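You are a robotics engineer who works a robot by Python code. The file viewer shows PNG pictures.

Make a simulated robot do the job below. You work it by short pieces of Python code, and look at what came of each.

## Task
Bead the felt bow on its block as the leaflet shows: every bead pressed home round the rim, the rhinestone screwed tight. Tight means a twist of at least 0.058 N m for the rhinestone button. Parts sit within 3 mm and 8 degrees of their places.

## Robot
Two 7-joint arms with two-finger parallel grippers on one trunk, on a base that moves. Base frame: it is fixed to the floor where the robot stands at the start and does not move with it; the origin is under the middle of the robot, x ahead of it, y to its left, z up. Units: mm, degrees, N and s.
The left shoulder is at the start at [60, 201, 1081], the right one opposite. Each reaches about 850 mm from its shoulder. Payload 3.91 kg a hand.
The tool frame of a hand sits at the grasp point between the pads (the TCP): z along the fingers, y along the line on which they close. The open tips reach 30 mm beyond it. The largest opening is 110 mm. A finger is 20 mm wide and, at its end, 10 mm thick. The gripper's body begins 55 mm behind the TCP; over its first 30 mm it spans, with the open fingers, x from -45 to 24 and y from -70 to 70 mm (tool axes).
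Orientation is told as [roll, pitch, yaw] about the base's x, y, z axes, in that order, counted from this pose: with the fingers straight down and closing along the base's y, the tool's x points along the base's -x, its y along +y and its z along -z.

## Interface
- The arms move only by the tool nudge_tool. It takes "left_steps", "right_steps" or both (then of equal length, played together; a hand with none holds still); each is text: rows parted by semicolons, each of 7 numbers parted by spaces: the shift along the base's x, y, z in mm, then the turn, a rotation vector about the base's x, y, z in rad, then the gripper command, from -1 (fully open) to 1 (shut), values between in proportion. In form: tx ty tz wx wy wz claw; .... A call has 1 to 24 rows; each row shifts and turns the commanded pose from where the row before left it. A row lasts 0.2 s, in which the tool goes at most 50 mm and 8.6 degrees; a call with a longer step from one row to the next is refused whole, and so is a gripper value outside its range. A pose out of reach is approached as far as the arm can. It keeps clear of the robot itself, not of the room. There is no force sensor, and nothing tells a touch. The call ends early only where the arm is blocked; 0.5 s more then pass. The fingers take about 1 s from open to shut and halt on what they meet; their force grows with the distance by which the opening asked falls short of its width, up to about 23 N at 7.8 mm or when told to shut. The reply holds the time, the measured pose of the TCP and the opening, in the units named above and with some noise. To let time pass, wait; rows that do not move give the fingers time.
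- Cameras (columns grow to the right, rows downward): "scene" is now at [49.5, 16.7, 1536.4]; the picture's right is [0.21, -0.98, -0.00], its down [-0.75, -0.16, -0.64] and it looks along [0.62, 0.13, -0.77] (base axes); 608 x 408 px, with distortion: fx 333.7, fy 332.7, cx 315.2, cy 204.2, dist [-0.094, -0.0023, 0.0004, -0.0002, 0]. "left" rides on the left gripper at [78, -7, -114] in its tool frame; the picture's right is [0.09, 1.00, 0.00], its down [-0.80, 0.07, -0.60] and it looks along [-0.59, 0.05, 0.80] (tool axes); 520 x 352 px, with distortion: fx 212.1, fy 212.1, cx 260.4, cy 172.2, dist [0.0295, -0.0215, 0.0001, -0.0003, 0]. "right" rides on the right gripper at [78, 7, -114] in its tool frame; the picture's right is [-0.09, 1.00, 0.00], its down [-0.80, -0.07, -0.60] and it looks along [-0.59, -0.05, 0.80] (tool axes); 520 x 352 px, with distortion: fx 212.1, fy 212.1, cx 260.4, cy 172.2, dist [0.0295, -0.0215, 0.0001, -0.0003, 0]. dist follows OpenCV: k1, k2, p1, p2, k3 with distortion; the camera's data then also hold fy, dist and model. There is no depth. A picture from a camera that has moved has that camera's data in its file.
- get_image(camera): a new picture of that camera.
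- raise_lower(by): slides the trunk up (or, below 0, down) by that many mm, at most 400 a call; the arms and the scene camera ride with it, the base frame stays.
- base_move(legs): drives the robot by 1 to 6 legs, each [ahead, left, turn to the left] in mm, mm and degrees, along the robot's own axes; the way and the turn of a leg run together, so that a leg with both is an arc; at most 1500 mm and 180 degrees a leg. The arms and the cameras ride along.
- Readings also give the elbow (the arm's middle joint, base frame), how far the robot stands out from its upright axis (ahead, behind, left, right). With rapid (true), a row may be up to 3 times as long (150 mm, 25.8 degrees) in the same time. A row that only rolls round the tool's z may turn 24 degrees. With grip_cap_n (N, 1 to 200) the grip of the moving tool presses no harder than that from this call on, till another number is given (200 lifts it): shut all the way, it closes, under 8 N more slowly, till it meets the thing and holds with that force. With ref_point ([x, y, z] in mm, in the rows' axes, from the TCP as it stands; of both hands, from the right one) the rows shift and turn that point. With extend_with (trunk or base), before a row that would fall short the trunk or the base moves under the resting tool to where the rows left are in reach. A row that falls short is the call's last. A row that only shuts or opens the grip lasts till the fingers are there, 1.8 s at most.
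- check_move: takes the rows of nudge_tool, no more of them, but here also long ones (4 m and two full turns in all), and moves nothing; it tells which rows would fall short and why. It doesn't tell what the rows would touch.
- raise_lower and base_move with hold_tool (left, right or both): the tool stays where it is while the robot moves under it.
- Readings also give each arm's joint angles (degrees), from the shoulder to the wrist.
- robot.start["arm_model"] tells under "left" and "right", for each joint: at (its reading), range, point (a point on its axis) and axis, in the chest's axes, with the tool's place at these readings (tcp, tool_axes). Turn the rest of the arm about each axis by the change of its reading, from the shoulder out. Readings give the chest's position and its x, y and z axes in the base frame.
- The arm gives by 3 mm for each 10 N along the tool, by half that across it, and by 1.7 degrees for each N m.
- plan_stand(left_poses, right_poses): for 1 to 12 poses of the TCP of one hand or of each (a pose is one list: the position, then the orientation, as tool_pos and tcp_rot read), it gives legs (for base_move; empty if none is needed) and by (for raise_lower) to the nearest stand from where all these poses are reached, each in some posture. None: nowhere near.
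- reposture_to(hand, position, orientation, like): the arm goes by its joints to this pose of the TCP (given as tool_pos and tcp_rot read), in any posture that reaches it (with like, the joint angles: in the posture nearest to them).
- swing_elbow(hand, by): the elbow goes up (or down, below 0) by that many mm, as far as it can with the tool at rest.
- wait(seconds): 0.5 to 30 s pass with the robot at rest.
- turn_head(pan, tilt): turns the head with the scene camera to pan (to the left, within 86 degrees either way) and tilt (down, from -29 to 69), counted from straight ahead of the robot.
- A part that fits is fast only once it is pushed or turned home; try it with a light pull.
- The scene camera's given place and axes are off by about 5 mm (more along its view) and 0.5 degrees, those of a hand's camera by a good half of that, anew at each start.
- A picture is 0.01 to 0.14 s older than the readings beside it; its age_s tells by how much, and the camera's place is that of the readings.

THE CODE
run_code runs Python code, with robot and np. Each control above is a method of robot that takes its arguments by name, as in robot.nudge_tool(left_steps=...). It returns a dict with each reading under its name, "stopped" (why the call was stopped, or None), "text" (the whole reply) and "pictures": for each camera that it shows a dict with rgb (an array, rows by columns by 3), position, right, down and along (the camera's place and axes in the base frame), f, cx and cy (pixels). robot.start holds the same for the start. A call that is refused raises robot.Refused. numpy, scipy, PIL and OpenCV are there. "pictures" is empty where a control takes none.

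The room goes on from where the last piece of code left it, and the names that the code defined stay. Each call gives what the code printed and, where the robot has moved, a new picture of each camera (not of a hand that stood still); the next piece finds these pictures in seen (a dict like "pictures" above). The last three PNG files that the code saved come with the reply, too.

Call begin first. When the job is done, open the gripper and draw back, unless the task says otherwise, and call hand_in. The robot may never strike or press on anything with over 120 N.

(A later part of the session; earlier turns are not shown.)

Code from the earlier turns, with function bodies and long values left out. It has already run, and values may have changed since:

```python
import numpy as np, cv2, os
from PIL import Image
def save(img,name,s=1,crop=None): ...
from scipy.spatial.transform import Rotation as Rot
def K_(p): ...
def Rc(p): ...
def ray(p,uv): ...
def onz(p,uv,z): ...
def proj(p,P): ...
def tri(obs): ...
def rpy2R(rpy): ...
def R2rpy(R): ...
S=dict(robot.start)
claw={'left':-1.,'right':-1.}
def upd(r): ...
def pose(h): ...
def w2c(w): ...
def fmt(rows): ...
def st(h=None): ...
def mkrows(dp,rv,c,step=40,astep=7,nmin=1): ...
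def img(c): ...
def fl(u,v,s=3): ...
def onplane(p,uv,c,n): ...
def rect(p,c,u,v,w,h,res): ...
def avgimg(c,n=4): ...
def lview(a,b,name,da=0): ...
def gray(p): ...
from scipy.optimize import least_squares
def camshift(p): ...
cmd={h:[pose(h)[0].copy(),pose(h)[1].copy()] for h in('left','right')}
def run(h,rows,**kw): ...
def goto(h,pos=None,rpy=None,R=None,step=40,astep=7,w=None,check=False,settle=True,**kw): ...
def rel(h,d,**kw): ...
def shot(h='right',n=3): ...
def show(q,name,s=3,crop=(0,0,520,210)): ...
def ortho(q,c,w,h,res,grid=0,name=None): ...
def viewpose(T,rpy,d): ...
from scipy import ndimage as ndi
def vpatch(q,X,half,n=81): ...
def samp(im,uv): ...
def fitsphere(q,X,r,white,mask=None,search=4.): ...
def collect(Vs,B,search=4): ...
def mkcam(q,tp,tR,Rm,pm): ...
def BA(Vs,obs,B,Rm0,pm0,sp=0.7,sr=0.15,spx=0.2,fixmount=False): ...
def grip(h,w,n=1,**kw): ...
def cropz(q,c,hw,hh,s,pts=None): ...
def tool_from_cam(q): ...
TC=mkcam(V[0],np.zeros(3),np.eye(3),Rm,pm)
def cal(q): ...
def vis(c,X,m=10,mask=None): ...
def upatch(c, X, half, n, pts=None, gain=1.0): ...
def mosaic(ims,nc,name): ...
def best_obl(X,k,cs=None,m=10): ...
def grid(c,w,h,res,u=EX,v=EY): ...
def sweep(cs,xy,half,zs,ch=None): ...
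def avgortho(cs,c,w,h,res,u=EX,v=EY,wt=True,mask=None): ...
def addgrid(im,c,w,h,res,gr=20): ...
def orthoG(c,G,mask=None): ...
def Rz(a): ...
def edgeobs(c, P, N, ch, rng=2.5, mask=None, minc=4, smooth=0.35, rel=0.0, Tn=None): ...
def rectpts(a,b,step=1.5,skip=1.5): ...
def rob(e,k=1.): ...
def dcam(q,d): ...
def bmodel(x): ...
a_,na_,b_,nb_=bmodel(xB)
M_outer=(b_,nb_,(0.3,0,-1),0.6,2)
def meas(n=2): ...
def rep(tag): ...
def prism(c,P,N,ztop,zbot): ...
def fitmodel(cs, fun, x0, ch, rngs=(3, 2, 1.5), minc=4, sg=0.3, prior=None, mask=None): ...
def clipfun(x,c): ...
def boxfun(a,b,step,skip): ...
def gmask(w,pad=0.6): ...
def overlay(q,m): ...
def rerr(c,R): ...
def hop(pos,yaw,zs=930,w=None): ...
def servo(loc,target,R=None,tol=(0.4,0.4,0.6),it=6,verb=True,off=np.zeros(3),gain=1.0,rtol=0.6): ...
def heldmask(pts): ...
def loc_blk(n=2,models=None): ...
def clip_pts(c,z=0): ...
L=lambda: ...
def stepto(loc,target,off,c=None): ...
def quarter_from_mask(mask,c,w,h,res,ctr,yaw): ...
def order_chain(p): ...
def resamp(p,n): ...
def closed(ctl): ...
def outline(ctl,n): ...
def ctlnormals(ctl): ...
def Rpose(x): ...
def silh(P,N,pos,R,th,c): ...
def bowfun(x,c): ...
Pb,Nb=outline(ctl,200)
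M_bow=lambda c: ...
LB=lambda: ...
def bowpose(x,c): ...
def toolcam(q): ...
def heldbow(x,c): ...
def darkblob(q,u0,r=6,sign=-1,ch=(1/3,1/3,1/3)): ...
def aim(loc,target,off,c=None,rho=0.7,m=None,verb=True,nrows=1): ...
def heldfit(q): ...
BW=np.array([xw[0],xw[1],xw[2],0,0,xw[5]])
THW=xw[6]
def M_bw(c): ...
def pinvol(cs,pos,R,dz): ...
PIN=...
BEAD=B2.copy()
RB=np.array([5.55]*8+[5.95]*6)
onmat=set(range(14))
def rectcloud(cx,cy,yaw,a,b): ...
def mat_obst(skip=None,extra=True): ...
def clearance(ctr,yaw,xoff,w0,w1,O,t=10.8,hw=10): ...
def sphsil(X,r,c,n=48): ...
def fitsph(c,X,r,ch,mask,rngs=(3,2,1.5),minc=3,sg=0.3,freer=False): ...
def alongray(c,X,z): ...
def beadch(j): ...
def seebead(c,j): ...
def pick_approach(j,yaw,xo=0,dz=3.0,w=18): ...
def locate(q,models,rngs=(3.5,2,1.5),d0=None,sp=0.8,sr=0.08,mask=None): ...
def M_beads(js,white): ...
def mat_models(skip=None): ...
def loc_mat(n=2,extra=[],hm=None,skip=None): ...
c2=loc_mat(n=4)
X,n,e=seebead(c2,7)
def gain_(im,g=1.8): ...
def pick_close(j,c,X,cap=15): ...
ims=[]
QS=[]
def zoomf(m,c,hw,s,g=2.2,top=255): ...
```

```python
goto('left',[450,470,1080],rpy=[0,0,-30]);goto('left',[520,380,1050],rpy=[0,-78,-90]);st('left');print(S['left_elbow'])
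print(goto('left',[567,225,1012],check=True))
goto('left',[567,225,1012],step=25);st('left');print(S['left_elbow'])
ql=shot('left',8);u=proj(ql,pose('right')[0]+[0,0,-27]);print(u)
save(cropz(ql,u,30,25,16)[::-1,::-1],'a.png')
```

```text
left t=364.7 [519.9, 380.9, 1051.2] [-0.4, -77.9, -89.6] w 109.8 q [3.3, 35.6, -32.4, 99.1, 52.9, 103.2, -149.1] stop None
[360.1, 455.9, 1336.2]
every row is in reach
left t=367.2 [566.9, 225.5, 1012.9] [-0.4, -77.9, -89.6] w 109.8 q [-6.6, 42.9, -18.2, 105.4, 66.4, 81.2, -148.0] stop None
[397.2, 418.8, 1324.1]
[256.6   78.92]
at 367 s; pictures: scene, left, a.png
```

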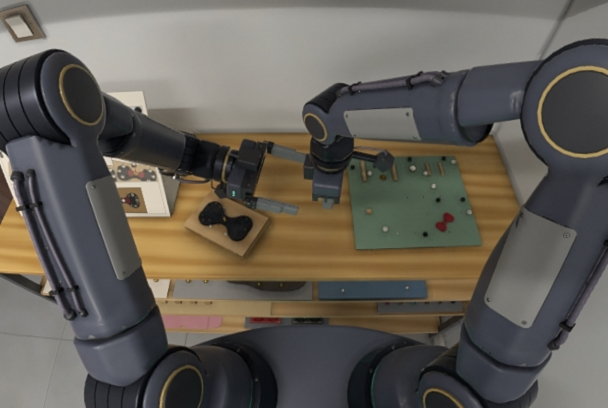

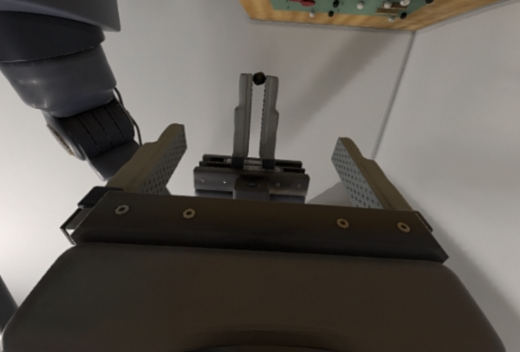

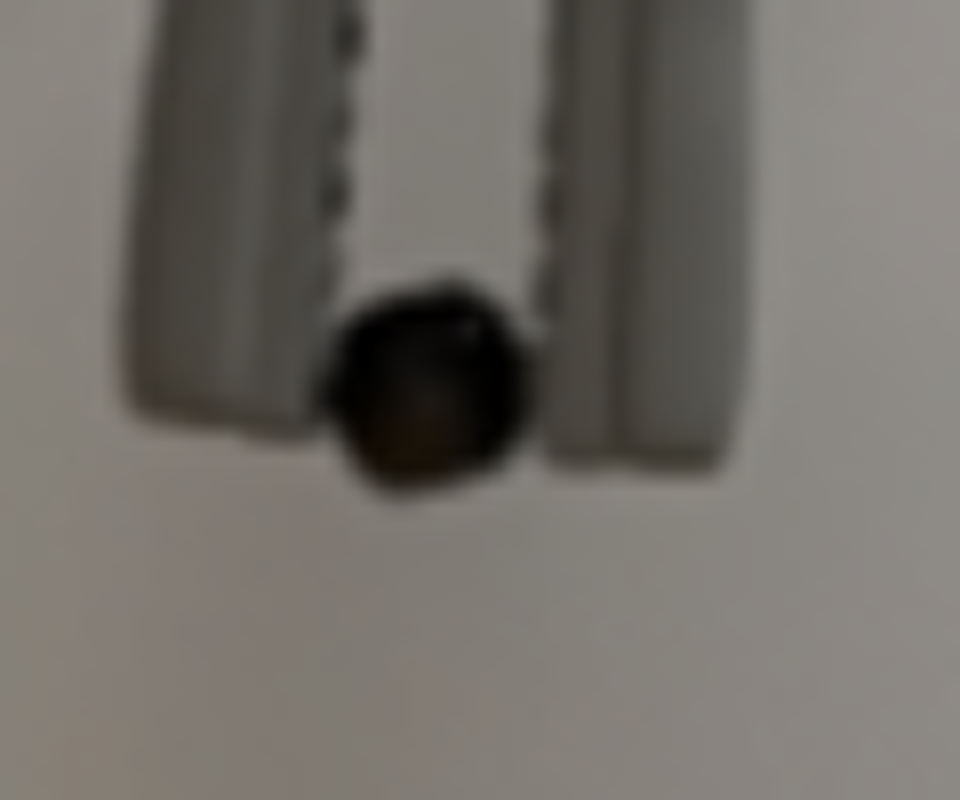

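```python
def beadsil(X,R_,h,ax,c,n=90):
    # silhouette of a sphere cut by two flats, as 2D radial function in the plane across the view
    P,N,T,e1,e2=sphsil(X,1.,c,n);a=np.sqrt(R_**2-h**2);d=np.cross(e1,e2)
    ph=np.linspace(-np.arcsin(h/R_),np.arcsin(h/R_),21);az=np.linspace(0,2*np.pi,48,endpoint=False)
    b1=np.cross(ax,[1,.3,.1]);b1/=np.linalg.norm(b1);b2=np.cross(ax,b1)
    V_=(R_*np.cos(ph)[:,None,None]*(np.cos(az)[None,:,None]*b1+np.sin(az)[None,:,None]*b2)+R_*np.sin(ph)[:,None,None]*ax).reshape(-1,3)
    return np.c_[V_@e1,V_@e2],e1,e2
def sidefit(ql,T,TR,off,R_=5.5,h=4.8,w=10.7,verb=True):
    X=T+TR@off
    g=ql['rgb'].astype(np.float32).mean(2)
    P,N,Tn,e1,e2=sphsil(X,1,ql)
    # axes: ez = tool -z (up) and ey = tool y, both across the view
    d=np.cross(e1,e2);up=-TR[:,2]-d*(-TR[:,2]@d);up/=np.linalg.norm(up);ey=np.cross(d,up);ey*=np.sign(ey@TR[:,1])
    res=8;t=np.arange(-14,14.01,1/res);G=X+t[None,:,None]*ey-t[:,None,None]*up
    U=proj(ql,G.reshape(-1,3)).reshape(len(t),len(t),2);I=samp(g,U)
    yy,zz=np.meshgrid(t,-t);k=(np.hypot(yy,zz)<4.5).astype(np.float32);k=k[70:-70,70:-70];k/=k.sum()
    sc=cv2.filter2D(I.astype(np.float32),-1,k);i,j=np.unravel_index(sc.argmin(),sc.shape);c0=np.array([t[j],-t[i]])
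    def model(x):
        y=yy-x[0];z=zz-x[1];a=np.radians(x[2]);s=np.maximum(np.hypot(y,z)-x[3],np.abs(y*np.sin(a)+z*np.cos(a))-x[4])
        m=np.clip(0.5-s*res,0,1);m=ndi.gaussian_filter(m,abs(x[5])*res);return x[6]*(1-m)+x[7]*m
    y=yy-c0[0];z=zz-c0[1];rr=np.hypot(y,z)
    sel=(rr>3.6)&(rr<7.5)&((np.abs(y)<w/2-1.2)|(z<-4.3))
    best=None
    for a0 in(-20,0,20):
        o=least_squares(lambda x:np.r_[(model(x)-I)[sel]/5,(x[3]-R_)/0.01,(x[4]-h)/0.01,(x[0]-c0[0])/0.05],[*c0,a0,R_,h,0.55,np.percentile(I[sel],90),np.percentile(I[sel],5)])
        if best is None or o.cost<best.cost: best=o
    return best.x,np.sqrt(2*best.cost/sel.sum())*5,I,model(best.x),sel,np.degrees(np.arcsin(-TR[:,2]@d))
Tr,TRr=pose('right')
x,e,I,M_,sel,el=sidefit(ql,Tr,TRr,np.array([0,0,27.]));print(x,e,el)
save(np.dstack([np.clip(np.hstack([I,M_,np.where(sel,128+4*(I-M_),0)])*1.3,0,255).astype(np.uint8)]*3),'a.png',2)
```

```text
[ -1.9   -0.66 -17.88   5.64   4.89   0.64 125.08   4.  ] 3.978703546051098 0.7748568840620678
at 367 s; pictures: a.png
```

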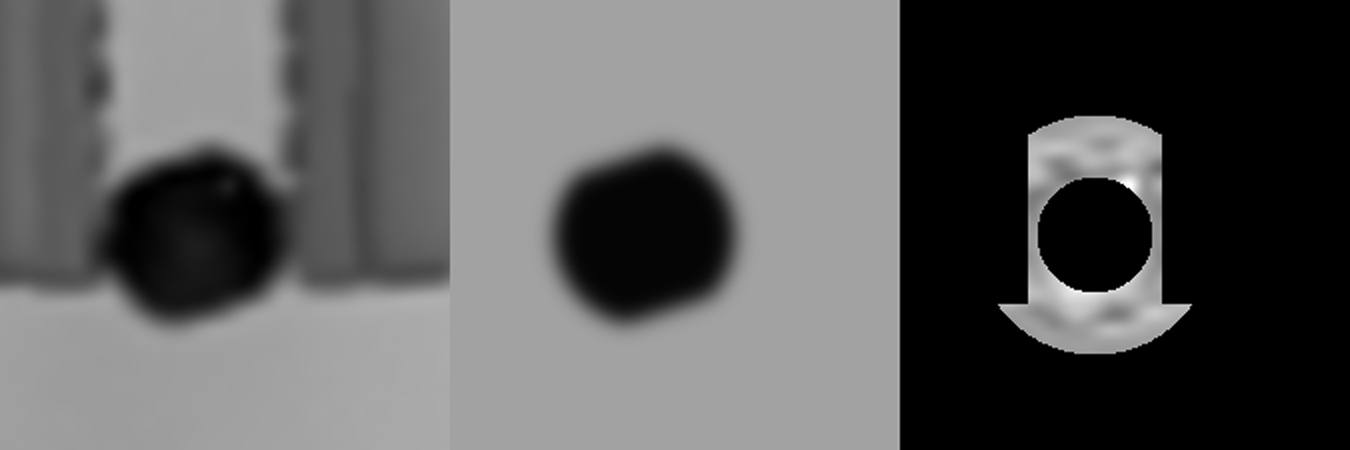

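```python
STATION=np.array([560,150,987.]);LST=cmd['left'][0].copy()
goto('right',[600,60,960],rpy=[0,0,60]);
spot=np.array([605,-28,833.7])
O=mat_obst();print([(y,round(clearance(spot[:2],y,0,10,20,O),1)) for y in(10,26,50,70,90,100)])
spot=np.array([660,30,833.7]);print([(y,round(clearance(spot[:2],y,0,10,20,O),1)) for y in(10,26,50,70,90,100)])
# bead axis in tool frame
a=np.radians(-17.9);axT=np.array([0,np.sin(a),-np.cos(a)])
R=rpy2R([0,0,90])@Rot.from_euler('x',5,degrees=True).as_matrix();print(R@axT)
R=rpy2R([0,0,90])@Rot.from_euler('x',-5,degrees=True).as_matrix();print(R@axT)
```

```text
[(10, np.float64(9.5)), (26, np.float64(4.9)), (50, np.float64(1.9)), (70, np.float64(2.9)), (90, np.float64(0.8)), (100, np.float64(2.7))]
[(10, np.float64(10.2)), (26, np.float64(6.5)), (50, np.float64(8.7)), (70, np.float64(7.5)), (90, np.float64(8.3)), (100, np.float64(11.6))]
[ 0.22 -0.    0.97]
[ 0.39 -0.    0.92]
at 370 s; pictures: scene, right
```

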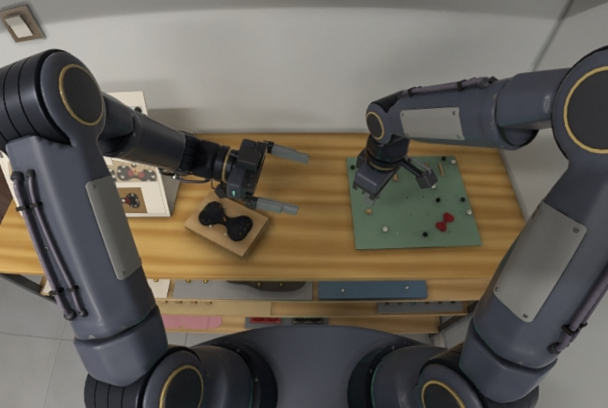

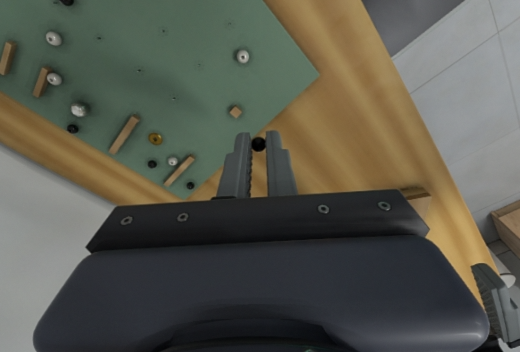

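```python
def setdown(j,Xh,spot,yaw,roll,zc,w=18):
    R=rpy2R([0,0,yaw])@Rot.from_euler('x',roll,degrees=True).as_matrix()
    P=np.array([spot[0],spot[1],zc])
    goto('right',P-R@Xh+[0,0,60],R=R,settle=False);goto('right',P-R@Xh+[0,0,12],step=20)
    c=loc_mat();m=(c['T']-cmd['right'][0])*0.5
    c=aim(loc_mat,P+[0,0,3],Xh,c,m=m)
    for k in range(5):
        c=aim(loc_mat,P,Xh,c,m=m,rho=0.85)
        if c['err'][2]<0.35: break
    grip('right',w);c=loc_mat()
    BEAD[j]=c['T']+c['TR']@Xh;BEAD[j,2]=833.65 if j<8 else 834.25
    X,n,e=seebead(c,j);print('released, moved by',X-BEAD[j],n,e);BEAD[j]=X;onmat.add(j);return c
c=setdown(7,np.array([-0.1,0,26.8]),(665,35),10,5,834.0)
rel('right',[0,0,15],step=8);goto('right',rpy=[0,0,10]);c2=loc_mat(n=8,skip=7);BEAD[7]=seebead(c2,7)[0];print(BEAD[7])
mosaic([zoomf(k['rgb'],proj(k,BEAD[7]),14,20,1.8,130) for k in(c,c2)],2,'a.png')
```

```text
aim [665.  35. 837.] d [  0.02   1.55 -10.08] -> pos-target [ 0.17 -1.07  0.03] true-cmd [ 0.15 -2.68  1.11] [65, 28, 58, 53] [0.2, 0.22, 0.1, 0.21] w 10.7
aim [665.  35. 834.] d [-0.15  0.79 -2.96] -> pos-target [ 0.23 -0.28  0.66] true-cmd [ 0.36 -2.63  1.69] [65, 30, 58, 56] [0.21, 0.21, 0.1, 0.31] w 10.7
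aim [665.  35. 834.] d [-0.18  0.01 -0.5 ] -> pos-target [-0.59 -0.87  0.79] true-cmd [-0.33 -3.24  2.32] [65, 28, 58, 57] [0.3, 0.2, 0.1, 0.21] w 10.7
aim [665.  35. 834.] d [ 0.54  0.51 -0.53] -> pos-target [ 0.14 -0.41  1.26] true-cmd [-0.05 -3.26  3.33] [66, 28, 58, 55] [0.2, 0.18, 0.1, 0.29] w 10.7
aim [665.  35. 834.] d [-0.15  0.05 -0.86] -> pos-target [ 0.71  0.64 -0.2 ] true-cmd [ 0.63 -2.19  2.72] [63, 31, 56, 56] [0.22, 0.27, 0.11, 0.27] w 10.7
released, moved by [-0.49  1.15  0.  ] 72 0.13
[664.93  36.29 833.65]
at 385 s; pictures: scene, right, a.png
```

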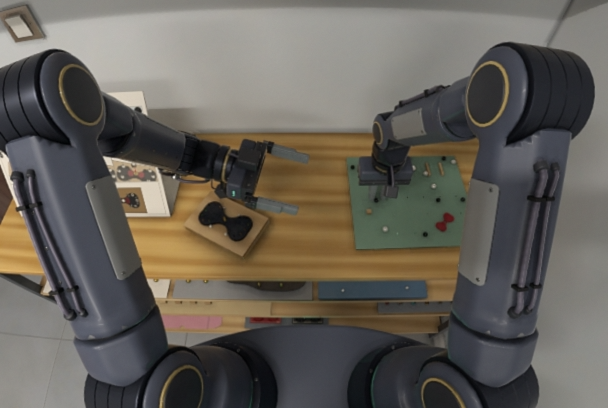

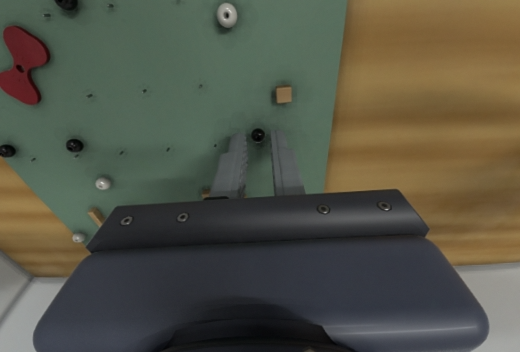

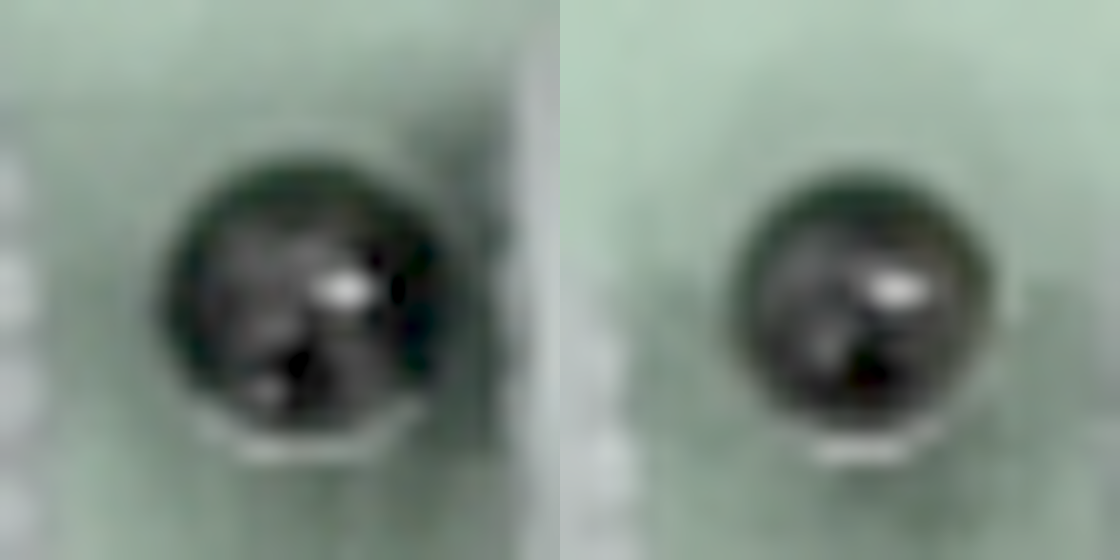

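```python
def pick_approach(j,yaw,xo=0,dz=3.0,w=18,verb=False,dohop=True,ytol=0.4):
    off=np.array([-0.4+xo,0.05,30-dz]);R=rpy2R([0,0,yaw])
    LM=lambda:loc_mat(skip=j)
    if dohop: hop(BEAD[j]-R@off+[0,0,22],yaw,w=w)
    c=LM();X,n,e=seebead(c,j);print('bead seen - stored',X-BEAD[j],n,e,'rot',np.degrees(rerr(c,R)),c['n'],c['res'])
    assert np.linalg.norm(X-BEAD[j])<2.5
    rv=rerr(c,R)
    if np.degrees(np.linalg.norm(rv[:2]))>0.7: run('right',[[0,0,0,*rv,claw['right']]]);upd(robot.wait(seconds=0.5));c=LM()
    m=(c['T']-cmd['right'][0])*0.5
    c=aim(LM,X+[0,0,11],off,c,m=m,verb=verb);m=(c['T']-cmd['right'][0])*0.6+m*0.4
    X,n,e=seebead(c,j)
    for k in range(3):
        el=c['TR'].T@(c['T']+c['TR']@off-X)
        if abs(el[0])<0.9 and abs(el[1])<1.2: break
        c=aim(LM,X+[0,0,10+k%2*2],off,c,m=m,verb=verb);X,n,e=seebead(c,j)
    for k in range(12):
        c=aim(LM,X,off,c,m=m,rho=0.7 if k==0 else 0.85,verb=verb);X,n,e=seebead(c,j)
        el=c['TR'].T@(X-c['T'])-off
        if abs(el[0])<0.9 and abs(el[1])<ytol and abs(el[2])<0.65: break
    print('   bead in tool - wanted',el,n,e,'tries',k+1,'seen-stored',X-BEAD[j])
    return c,X
def holeview(n=8):
    return np.mean([img('right')['rgb'].astype(float) for _ in range(n)],0)
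def station():
    p=cmd['right'][0]
    goto('right',[p[0],p[1],max(p[2],940)],settle=False)
    goto('right',[570,90,987],rpy=[0,0,90],settle=False);goto('right',STATION)
def side(off,white=False,w=None):
    ql=shot('left',5);Tr,TRr=pose('right')
    x,e,I,M_,sel,el=sidefit(ql,Tr,TRr,np.array(off,float),w=S['right_width']);print('side: tilt %.1f'%x[2],x,'rms %.1f el %.1f'%(e,el),'w',S['right_width'])
    return np.dstack([np.clip(cv2.resize(I,None,fx=2,fy=2)*1.3,0,255).astype(np.uint8)]*3),x
c,X=pick_approach(7,10,dohop=False)
h0=holeview();print(grip('right',0,grip_cap_n=3));h1=holeview();upd(robot.wait(seconds=3));print(S['right_width']);h2=holeview()
rel('right',[0,0,20],step=8);h3=holeview();onmat.discard(7);print(S['right_width'])
mosaic([zoomf(m,(259,144),12,15,1.8,110) for m in (h0,h1,h2,h3)],4,'a.png')
```

```text
bead seen - stored [-0.01  0.    0.  ] 72 0.09 rot [ 0.1   0.43 -0.22] [67, 40, 49, 62] [0.21, 0.2, 0.1, 0.23]
   bead in tool - wanted [ 0.85  0.24 -0.12] 72 0.1 tries 2 seen-stored [0.02 0.07 0.  ]
11.2
11.2
11.2
at 394 s; pictures: scene, right, a.png
```

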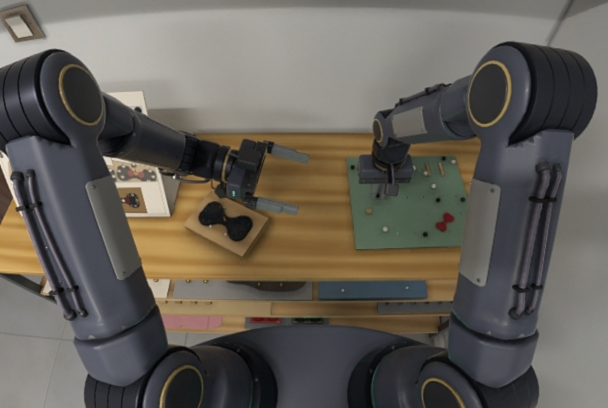

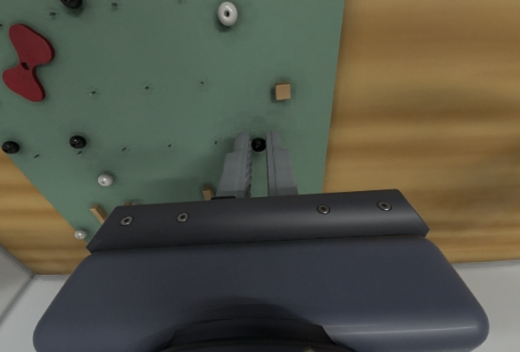

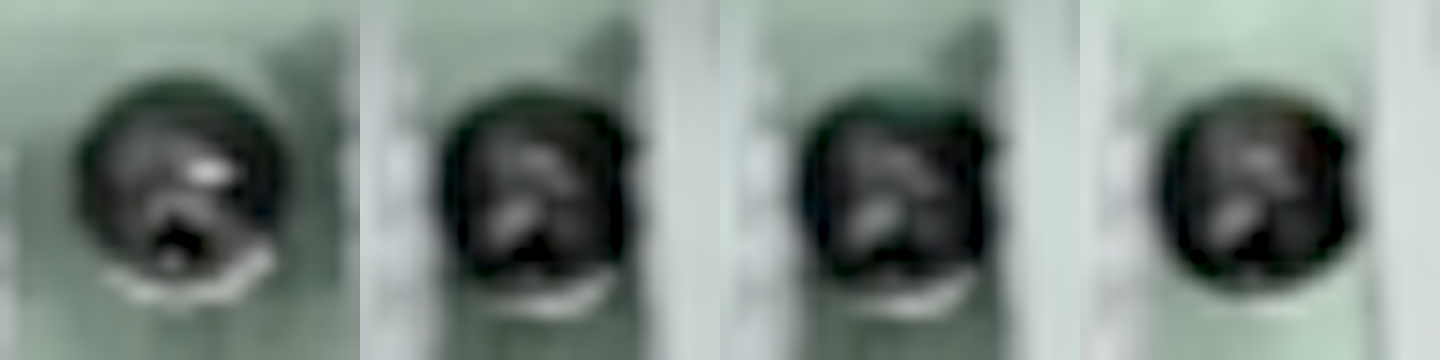

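```python
station();ims=[]
im,x=side([0.4,0,27]);ims.append(im)
for cap in(5,7):
    print(cap,grip('right',0,grip_cap_n=cap));upd(robot.wait(seconds=2));im,x=side([0.4,0,27]);ims.append(im)
    if abs(x[2])>8: break
mosaic(ims,3,'a.png')
```

```text
side: tilt -1.8 [ -1.04  -1.14  -1.81   5.66   4.92   0.62 121.84   5.87] rms 4.2 el 1.1 w 11.2
5 11.2
side: tilt -1.5 [ -1.11  -1.1   -1.55   5.68   4.91   0.61 124.6    6.4 ] rms 4.3 el 1.1 w 11.2
7 11.2
side: tilt -1.6 [ -1.12  -1.11  -1.59   5.69   4.91   0.61 130.88   7.48] rms 4.8 el 1.1 w 11.2
at 404 s; pictures: scene, right, a.png
```

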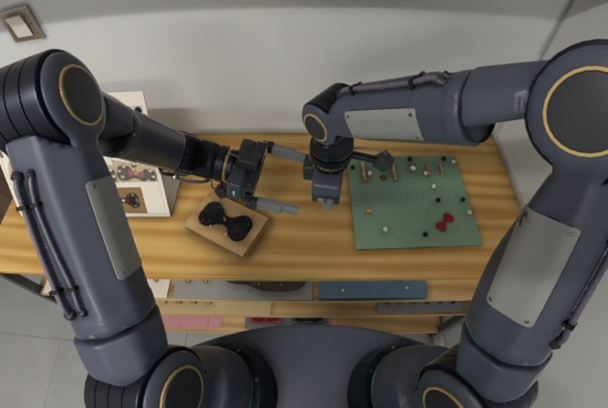

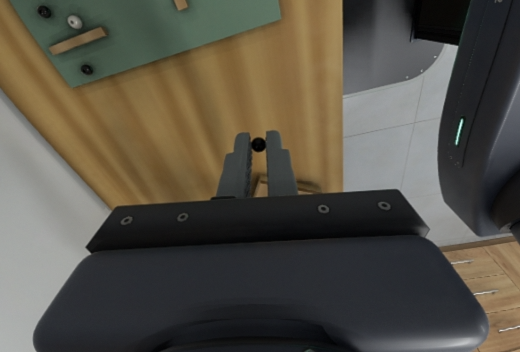

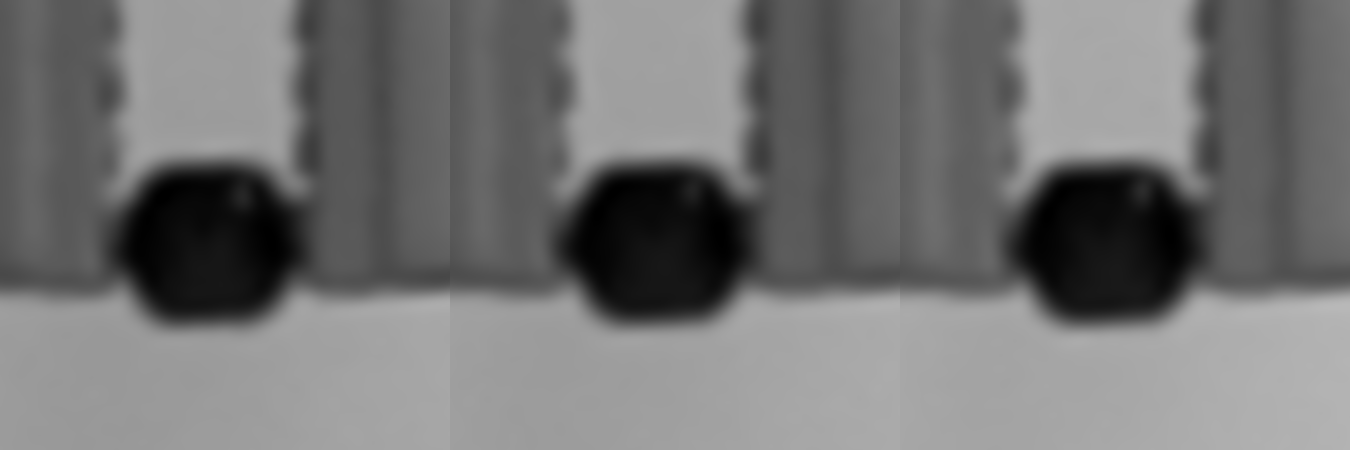

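```python
LPARK=np.array([380,600,1100.])
def lpark():
    goto('left',[500,400,1060],settle=False);goto('left',LPARK)
def lstation():
    goto('left',[500,400,1060],settle=False);goto('left',LST)
def heldbead(j,z_t,x0=0,n=4):
    q=shot(n=n);tc=toolcam(q)
    Xh,nn,e=fitsph(tc,np.array([x0,0.05,z_t]),5.6 if j<8 else 5.9,(0.5,0.5,0) if j<8 else (0,0,-1),gmask(q['w']+1.0),rngs=(2,1.5,1.5));Xh=alongray(tc,Xh,z_t)
    print('held bead',Xh,nn,e,'w',q['w']);return Xh
Xh=heldbead(7,27.05,0.4)
print(goto('left',LPARK,check=True));lpark();st('left')
placed={}
PINH=9.3
def pinw(k,z=0): return BW[:3]+Rpose(BW)@np.r_[PIN[k],z]
def circmask(m,c,X,r):
    cv2.fillConvexPoly(m,cv2.convexHull((proj(c,sphsil(X,r,c,16)[0])*16).round().astype(np.int32)),1,8,4)
HELD=[None]
def loc_bow(n=2,update=True):
    q=shot(n=n);c=cal(q);m=gmask(q['w']).astype(np.uint8)
    if HELD[0] is not None: circmask(m,TC,HELD[0][0],HELD[0][1])
    for k in placed:
        X=pinw(k,placed[k])
        if vis(c,X,1,np.zeros((352,520),bool)): circmask(m,c,X,7.0)
    m=m.astype(bool)
    d=np.zeros(9);B0=BW.copy()
    def bw(d): return B0+np.array([d[6],d[7],0,0,0,d[8]])
    for rng in(3.5,2,1.5):
        c=dcam(q,d);x=bw(d);P,N=silh(Pb,Nb,x[:3],Rpose(x),THW,c);Pl=(P-x[:3])@Rpose(x)
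        o1=edgeobs(c,P,N,(0.5,0.5,0),rng,minc=5,mask=m);o2=edgeobs(c,b_,nb_,(0.3,0,-1),rng,minc=2,mask=m)
        def res(d):
            c=dcam(q,d);x=bw(d)
            return np.r_[rob(((proj(c,Pl[o1[0]]@Rpose(x).T+x[:3])-o1[1])*o1[2]).sum(1)/0.35),rob(((proj(c,b_[o2[0]])-o2[1])*o2[2]).sum(1)/0.7),d/[.8,.8,.8,.08,.08,.08,.3,.3,.3]]
        o=least_squares(res,d,method='lm');d=o.x
    c=dcam(q,d);c['T']=q['tp']+d[:3];c['TR']=Rot.from_rotvec(np.radians(d[3:6])).as_matrix()@q['tR'];c['d']=d;c['BW']=bw(d)
    n1=len(o1[0]);c['n']=[n1,len(o2[0])];c['res']=[round(float(np.median(np.abs(o.fun[:n1]))*.35),2),round(float(np.median(np.abs(o.fun[n1:-9]))*.7),2)]
    if update: BW[:]=bw(d)
    return c
HB={False:4.85,True:5.35}
def aimpin(k,h,off,c,m,rho=0.75,dxy=(0,0),verb=True):
    # h: height of the tool point over the felt
    c=aim(loc_bow,pinw(k,h)+[dxy[0],dxy[1],0],off,c,m=m,rho=rho,verb=False)
    el=c['T']+c['TR']@off-pinw(k,0);c['h']=el[2];c['lat']=(c['TR'].T@el)[:2];c['o']=c['T']-cmd['right'][0]
    if verb: print('  h want %.1f got %.2f'%(h,el[2]),'lat',el[:2],'true-cmd',c['o'],'bow',BW[[0,1,5]],c['n'],c['res'],'w',c['w'])
    return c
def place_hover(k,psi,Xh,white):
    R=rpy2R([0,0,psi+BW[5]]);hb_=HB[white];HELD[0]=(Xh,7.)
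    P=pinw(k,PINH+hb_+14)-R@Xh
    p=cmd['right'][0]
    goto('right',[P[0],P[1],max(p[2],935)],R=R,settle=False);goto('right',P,step=20)
    c=loc_bow();rv=rerr(c,R);print('rot',np.degrees(rv))
    if np.degrees(np.linalg.norm(rv))>0.8: run('right',[[0,0,0,*rv,claw['right']]]);upd(robot.wait(seconds=0.5));c=loc_bow()
    m=(c['T']-cmd['right'][0])*0.5
    for h in(8,5.5,3): 
        c=aimpin(k,PINH+hb_+h,Xh,c,m);m=0.6*m+0.4*c['o']
    return c,m
k=9;c,m=place_hover(k,23,Xh,False)
Image.fromarray(gain_(cropz(c,(258,135),45,36,12,pts=proj(c,[pinw(i,z) for i in range(14) for z in(0,PINH)])),1.5)).save('a.png')
```

```text
held bead [-0.37  0.03 27.05] 43 0.01 w 11.2
left hand would fall short: row 11 (row 11: joint 6 at its end (1 is at the shoulder); short by 18.0 mm and 0.0 degrees; no clear posture reaches the last pose from here; it does with the base 71.0 mm ahead and 71.0 to the left; it does with the tool turned by [15.0, 0.0, 0.0] degrees about the base axes; with extend_with the robot looks for a place from which the rows are in reach)
left t=408.7 [388.3, 584.9, 1097.4] [0.1, -78.0, -89.6] w 109.8 q [94.7, 53.0, 79.8, 77.5, 2.2, 115.0, -104.3] stop None
rot [ 0.23  0.26 -0.18]
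  h want 22.1 got 22.86 lat [ 1.07 -0.28] true-cmd [ 0.27 -2.81  2.86] bow [544.59 382.06 -18.84] [174, 142] [0.1, 0.1] w 11.2
  h want 19.6 got 19.42 lat [ 0.02 -0.44] true-cmd [ 0.17 -3.02  2.39] bow [544.56 382.08 -18.81] [174, 141] [0.1, 0.1] w 11.1
  h want 17.1 got 16.76 lat [-1.25  0.21] true-cmd [-1.13 -2.64  1.92] bow [544.59 382.08 -18.84] [176, 134] [0.1, 0.1] w 11.1
at 418 s; pictures: scene, right, left, a.png
```

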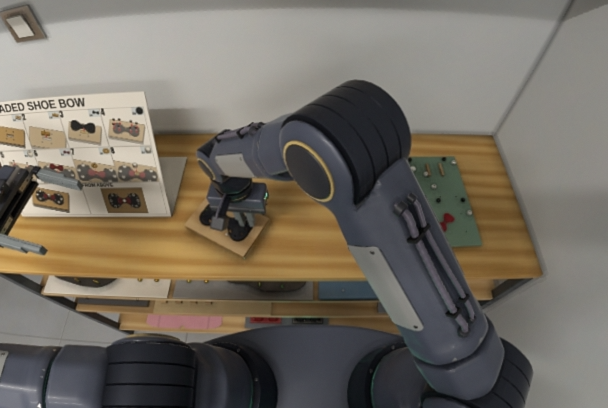

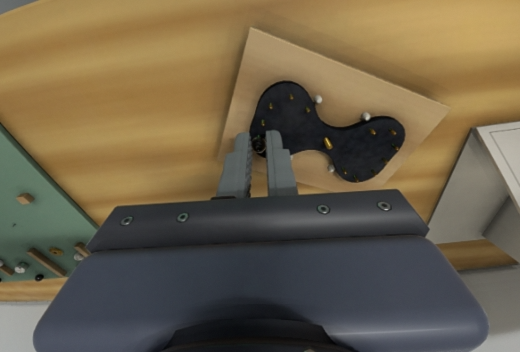

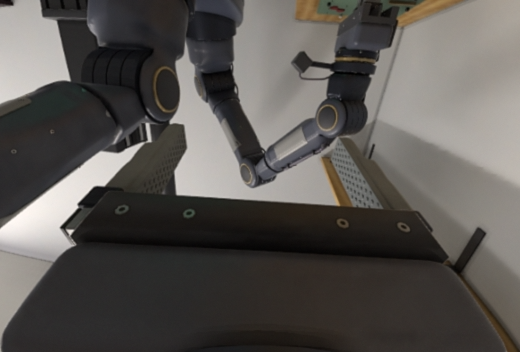

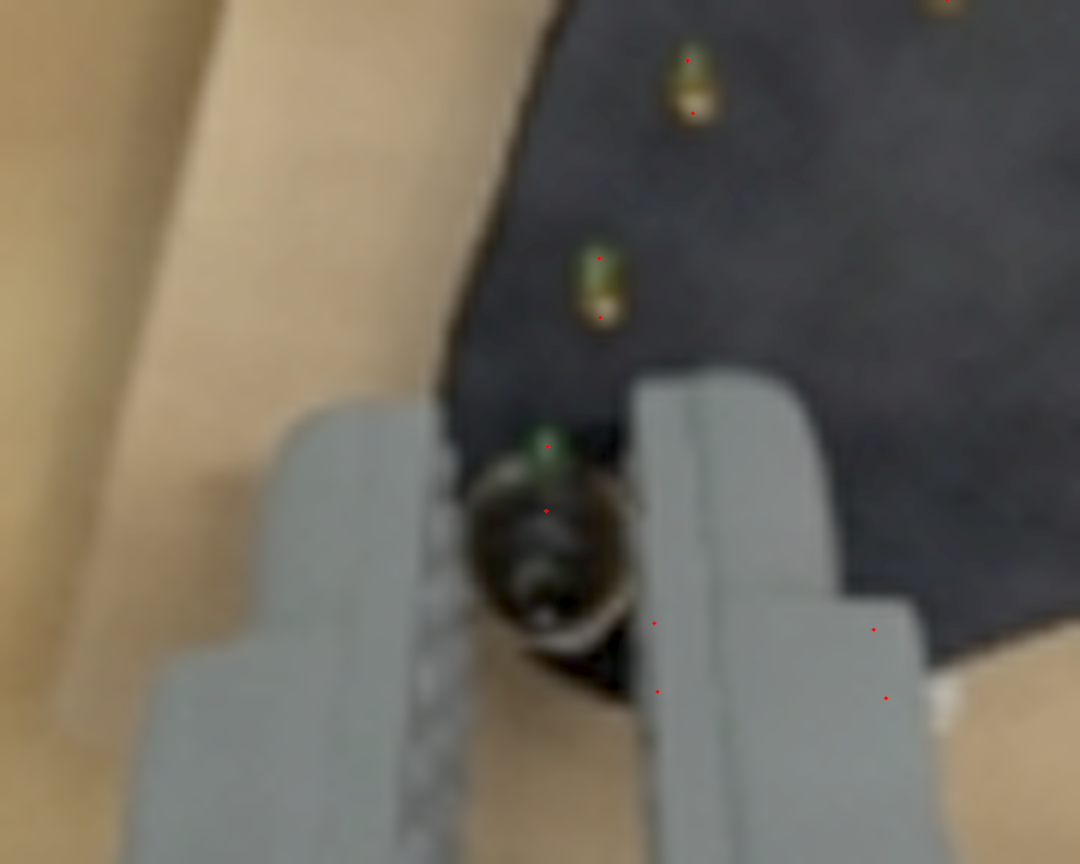

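```python
cs_=[]
for h in(15.5,14.6):
    c=aimpin(k,h,Xh,c,m);m=0.7*m+0.3*c['o']
for i in range(4):
    if np.linalg.norm(c['lat'])<0.6: break
    c=aimpin(k,14.6+(i%2==0)*1.2,Xh,c,m)
cs_.append(c)
c=aimpin(k,12.3,Xh,c,m,rho=0.85);cs_.append(c)
mosaic([zoomf(x['rgb'],(259,142),16,15,1.8,130) for x in cs_],3,'a.png')
```

```text
h want 15.5 got 15.68 lat [0.05 0.36] true-cmd [-0.93 -2.26  2.13] bow [544.56 382.07 -18.83] [175, 133] [0.1, 0.1] w 11.1
  h want 14.6 got 13.91 lat [-0.08  0.18] true-cmd [-0.95 -2.14  1.42] bow [544.58 382.05 -18.87] [178, 132] [0.1, 0.1] w 11.1
  h want 12.3 got 12.47 lat [-0.32 -0.04] true-cmd [-1.21 -2.2   1.66] bow [544.58 382.07 -18.86] [176, 130] [0.1, 0.1] w 11.1
at 421 s; pictures: scene, right, a.png
```

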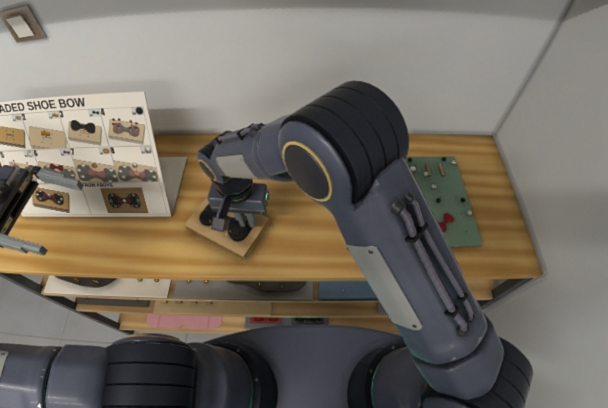

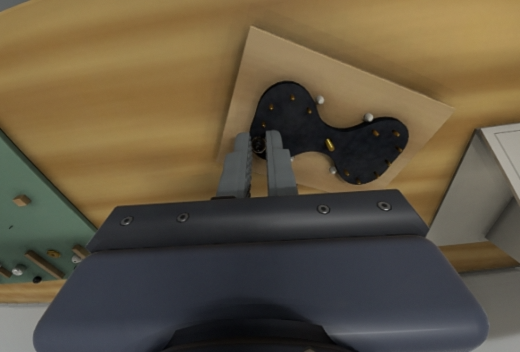

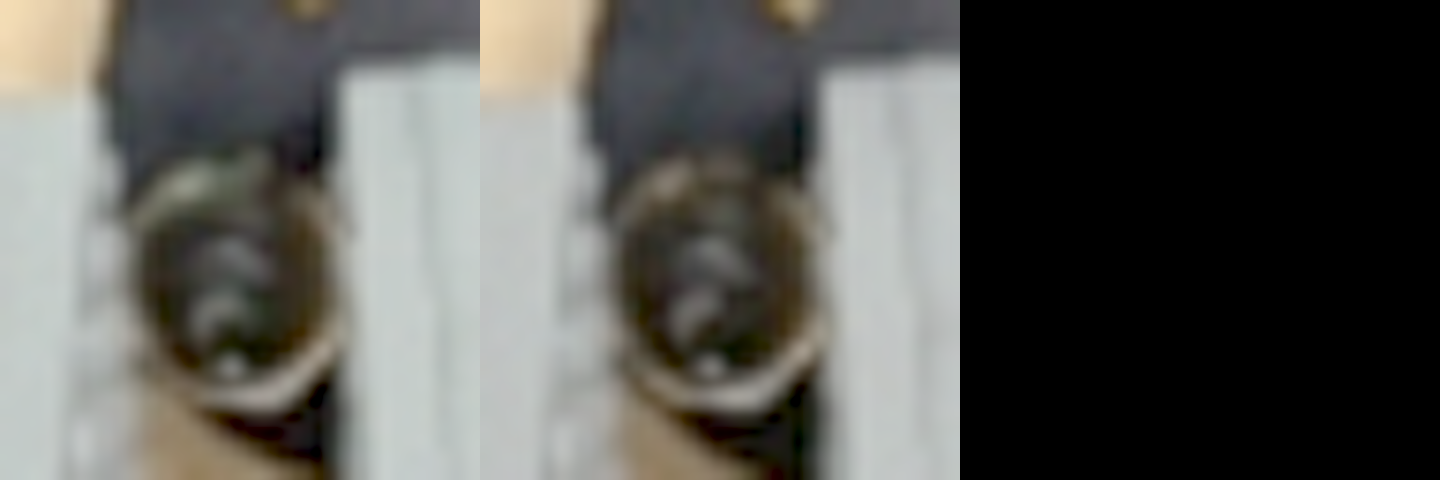

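```python
o0=c['o'].copy()
for h in(10.3,8.3,6.5,4.85):
    c=aimpin(k,h,Xh,c,m,rho=0.6);cs_.append(c)
    if c['o'][2]-o0[2]>1.6: break
mosaic([zoomf(x['rgb'],(259,142),16,15,1.8,130) for x in cs_],3,'a.png')
```

```text
h want 10.3 got 9.67 lat [ 0.24 -0.1 ] true-cmd [-1.36 -2.36  1.11] bow [544.64 382.   -19.51] [177, 127] [0.09, 0.11] w 11.1
  h want 8.3 got 8.56 lat [0.45 0.25] true-cmd [-1.59 -2.2   1.67] bow [544.18 381.86 -19.98] [179, 125] [0.1, 0.1] w 11.1
  h want 6.5 got 5.85 lat [ 0.08 -0.  ] true-cmd [-1.86 -2.12  1.09] bow [543.88 381.95 -20.39] [167, 117] [0.1, 0.1] w 11.1
  h want 4.8 got 4.98 lat [ 0.08 -0.08] true-cmd [-1.43 -2.34  1.53] bow [543.8  381.9  -20.41] [165, 115] [0.1, 0.1] w 11.1
at 425 s; pictures: scene, right, a.png
```

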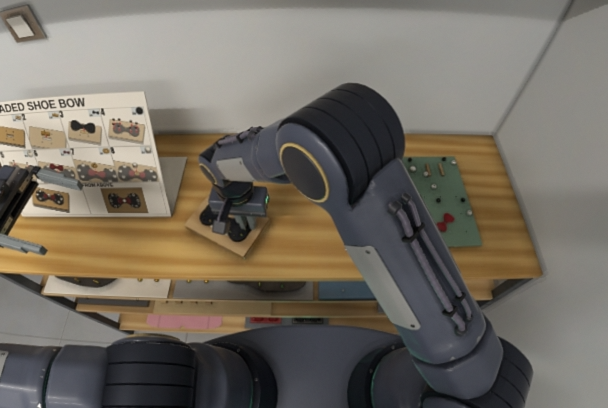

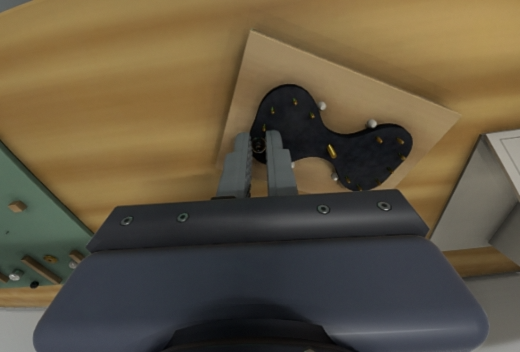

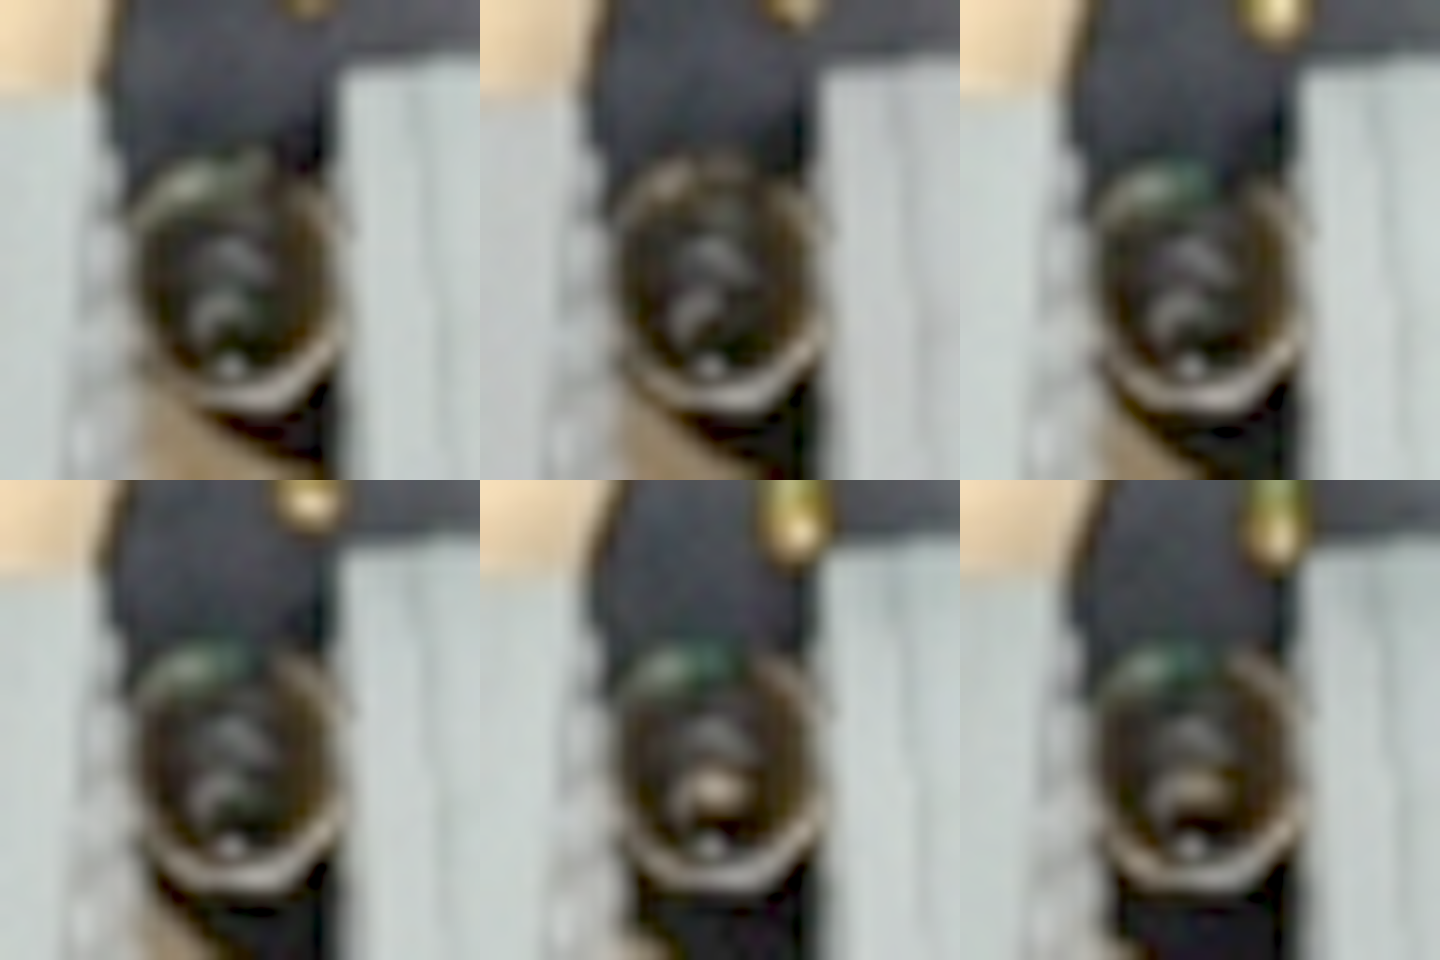

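```python
BWN=np.array([544.55,382.2,BW[2],0,0,-18.9])
def pinn(k,z=0): return BWN[:3]+Rpose(BWN)@np.r_[PIN[k],z]
def report(k,off,c,tag=''):
    el=c['T']+c['TR']@off-pinw(k,0);c['h']=el[2];c['lat']=(c['TR'].T@el)[:2];c['o']=c['T']-cmd['right'][0]
    print(' ',tag,'h %.2f'%el[2],'lat',el[:2],'true-cmd',c['o'],'bow',BW[[0,1,5]],c['n'],c['res'],'w',c['w']);return c
def push(k,off,dz,dxy=(0,0)):
    run('right',[[dxy[0],dxy[1],-dz,0,0,0,claw['right']]]);upd(robot.wait(seconds=0.5));return report(k,off,loc_bow(),'push %.1f'%dz)
print(grip('right',0,grip_cap_n=15))
cs_=[report(k,Xh,loc_bow())]
dxy=(pinn(k)-pinw(k))[:2]*0.6;print(dxy)
cs_.append(push(k,Xh,1.5,dxy))
for i in range(3): cs_.append(push(k,Xh,1.5))
mosaic([zoomf(x['rgb'],(259,142),16,15,1.8,130) for x in cs_],3,'a.png')
```

```text
10.7
   h 5.44 lat [0.34 0.4 ] true-cmd [-1.05 -2.11  1.99] bow [543.59 381.71 -20.23] [165, 119] [0.1, 0.1] w 10.7
[1.38 0.22]
  push 1.5 h 4.70 lat [0.45 0.14] true-cmd [-1.36 -2.36  2.76] bow [544.35 381.96 -20.  ] [165, 115] [0.1, 0.11] w 10.7
  push 1.5 h 4.45 lat [0.49 0.11] true-cmd [-1.2  -2.28  4.  ] bow [544.47 382.04 -20.04] [164, 115] [0.11, 0.19] w 10.7
  push 1.5 h 4.39 lat [0.48 0.15] true-cmd [-1.29 -2.02  5.44] bow [544.5  382.19 -19.95] [164, 118] [0.1, 0.19] w 10.7
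  push 1.5 h 3.83 lat [0.54 0.15] true-cmd [-1.05 -1.87  6.38] bow [544.5  382.36 -19.78] [164, 118] [0.11, 0.19] w 10.7
at 431 s; pictures: scene, a.png
```

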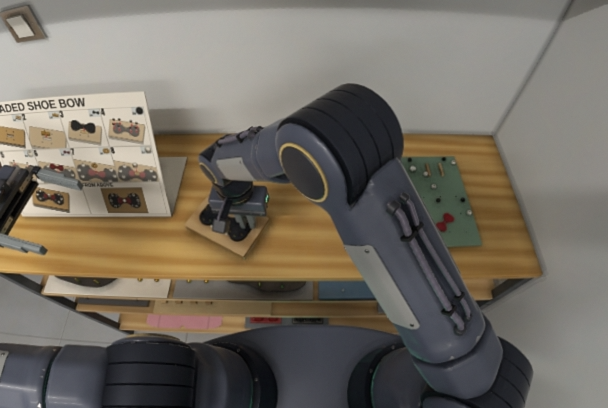

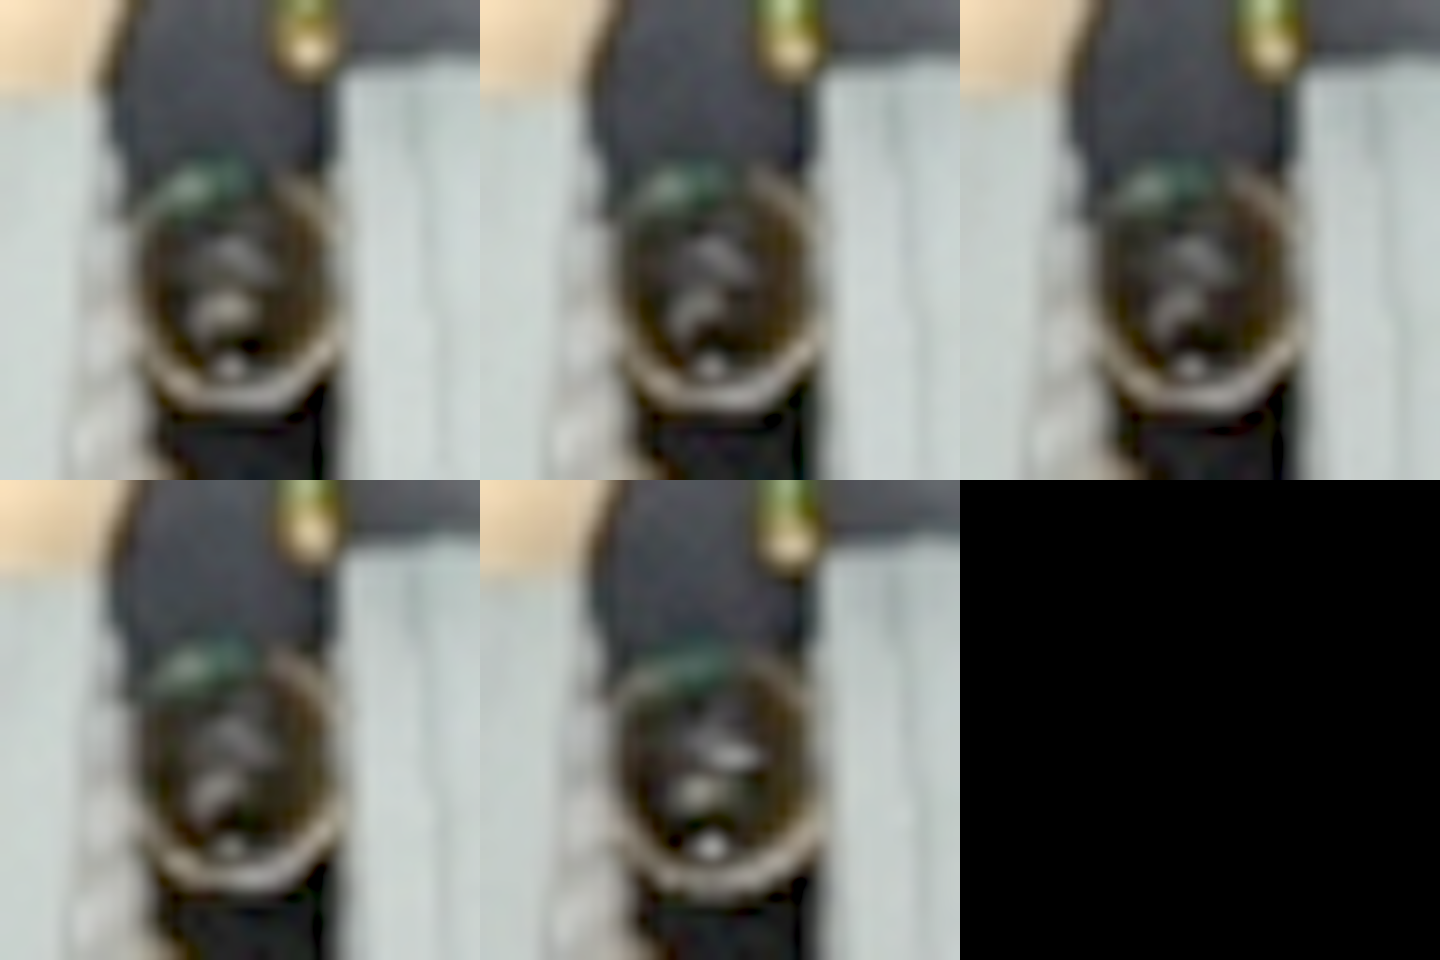

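```python
def bow6(c):
    m=gmask(c['w']).astype(np.uint8);circmask(m,TC,Xh,7);m=m.astype(bool)
    cb_=locate(c,[M_outer],mask=m)
    x,n,e=fitmodel([cb_],lambda x,cc:silh(Pb,Nb,x[:3],Rpose(x),THW,cc),BW.copy(),(0.5,0.5,0),minc=5,mask=m,prior=np.array([2,2,3,4,4,3]))
    return x,cb_['T']+cb_['TR']@Xh,(x[:3]+Rpose(x)@np.r_[PIN[k],0])
print(bow6(cs_[-1]))
c1=push(k,Xh,-4.5);print(bow6(c1))
c2=push(k,Xh,-3);print(bow6(c2))
c3=push(k,Xh,3.5);print(bow6(c3))
mosaic([gain_(cropz(x,(290,130),70,55,3),1.4) for x in(c1,c2,c3)],3,'a.png')
```

```text
(array([544.59, 382.27, 851.69,   0.71,   0.49, -19.67]), array([539.57, 325.24, 855.8 ]), array([539.27, 325.08, 850.87]))
  push -4.5 h 3.73 lat [0.57 0.09] true-cmd [-0.87 -2.14  1.78] bow [544.33 382.29 -19.56] [164, 120] [0.1, 0.19] w 10.6
(array([544.42, 382.16, 851.57,   0.68,   0.53, -19.45]), array([539.66, 325.07, 855.55]), array([539.32, 324.95, 850.78]))
  push -3.0 h 4.18 lat [0.45 0.09] true-cmd [-1.95 -2.3  -0.76] bow [543.69 381.92 -19.95] [162, 97] [0.16, 0.1] w 10.6
(array([543.55, 381.87, 854.44,   0.56,   0.99, -19.89]), array([538.34, 324.86, 858.49]), array([538.01, 324.7 , 853.66]))
  push 3.5 h 3.89 lat [0.54 0.1 ] true-cmd [-1.54 -1.93  2.44] bow [544.3  382.41 -20.17] [163, 117] [0.11, 0.1] w 10.6
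(array([544.4 , 382.36, 851.75,   0.51,   0.52, -20.08]), array([539.02, 325.32, 855.84]), array([538.67, 325.2 , 851.12]))
at 435 s; pictures: scene, a.png
```

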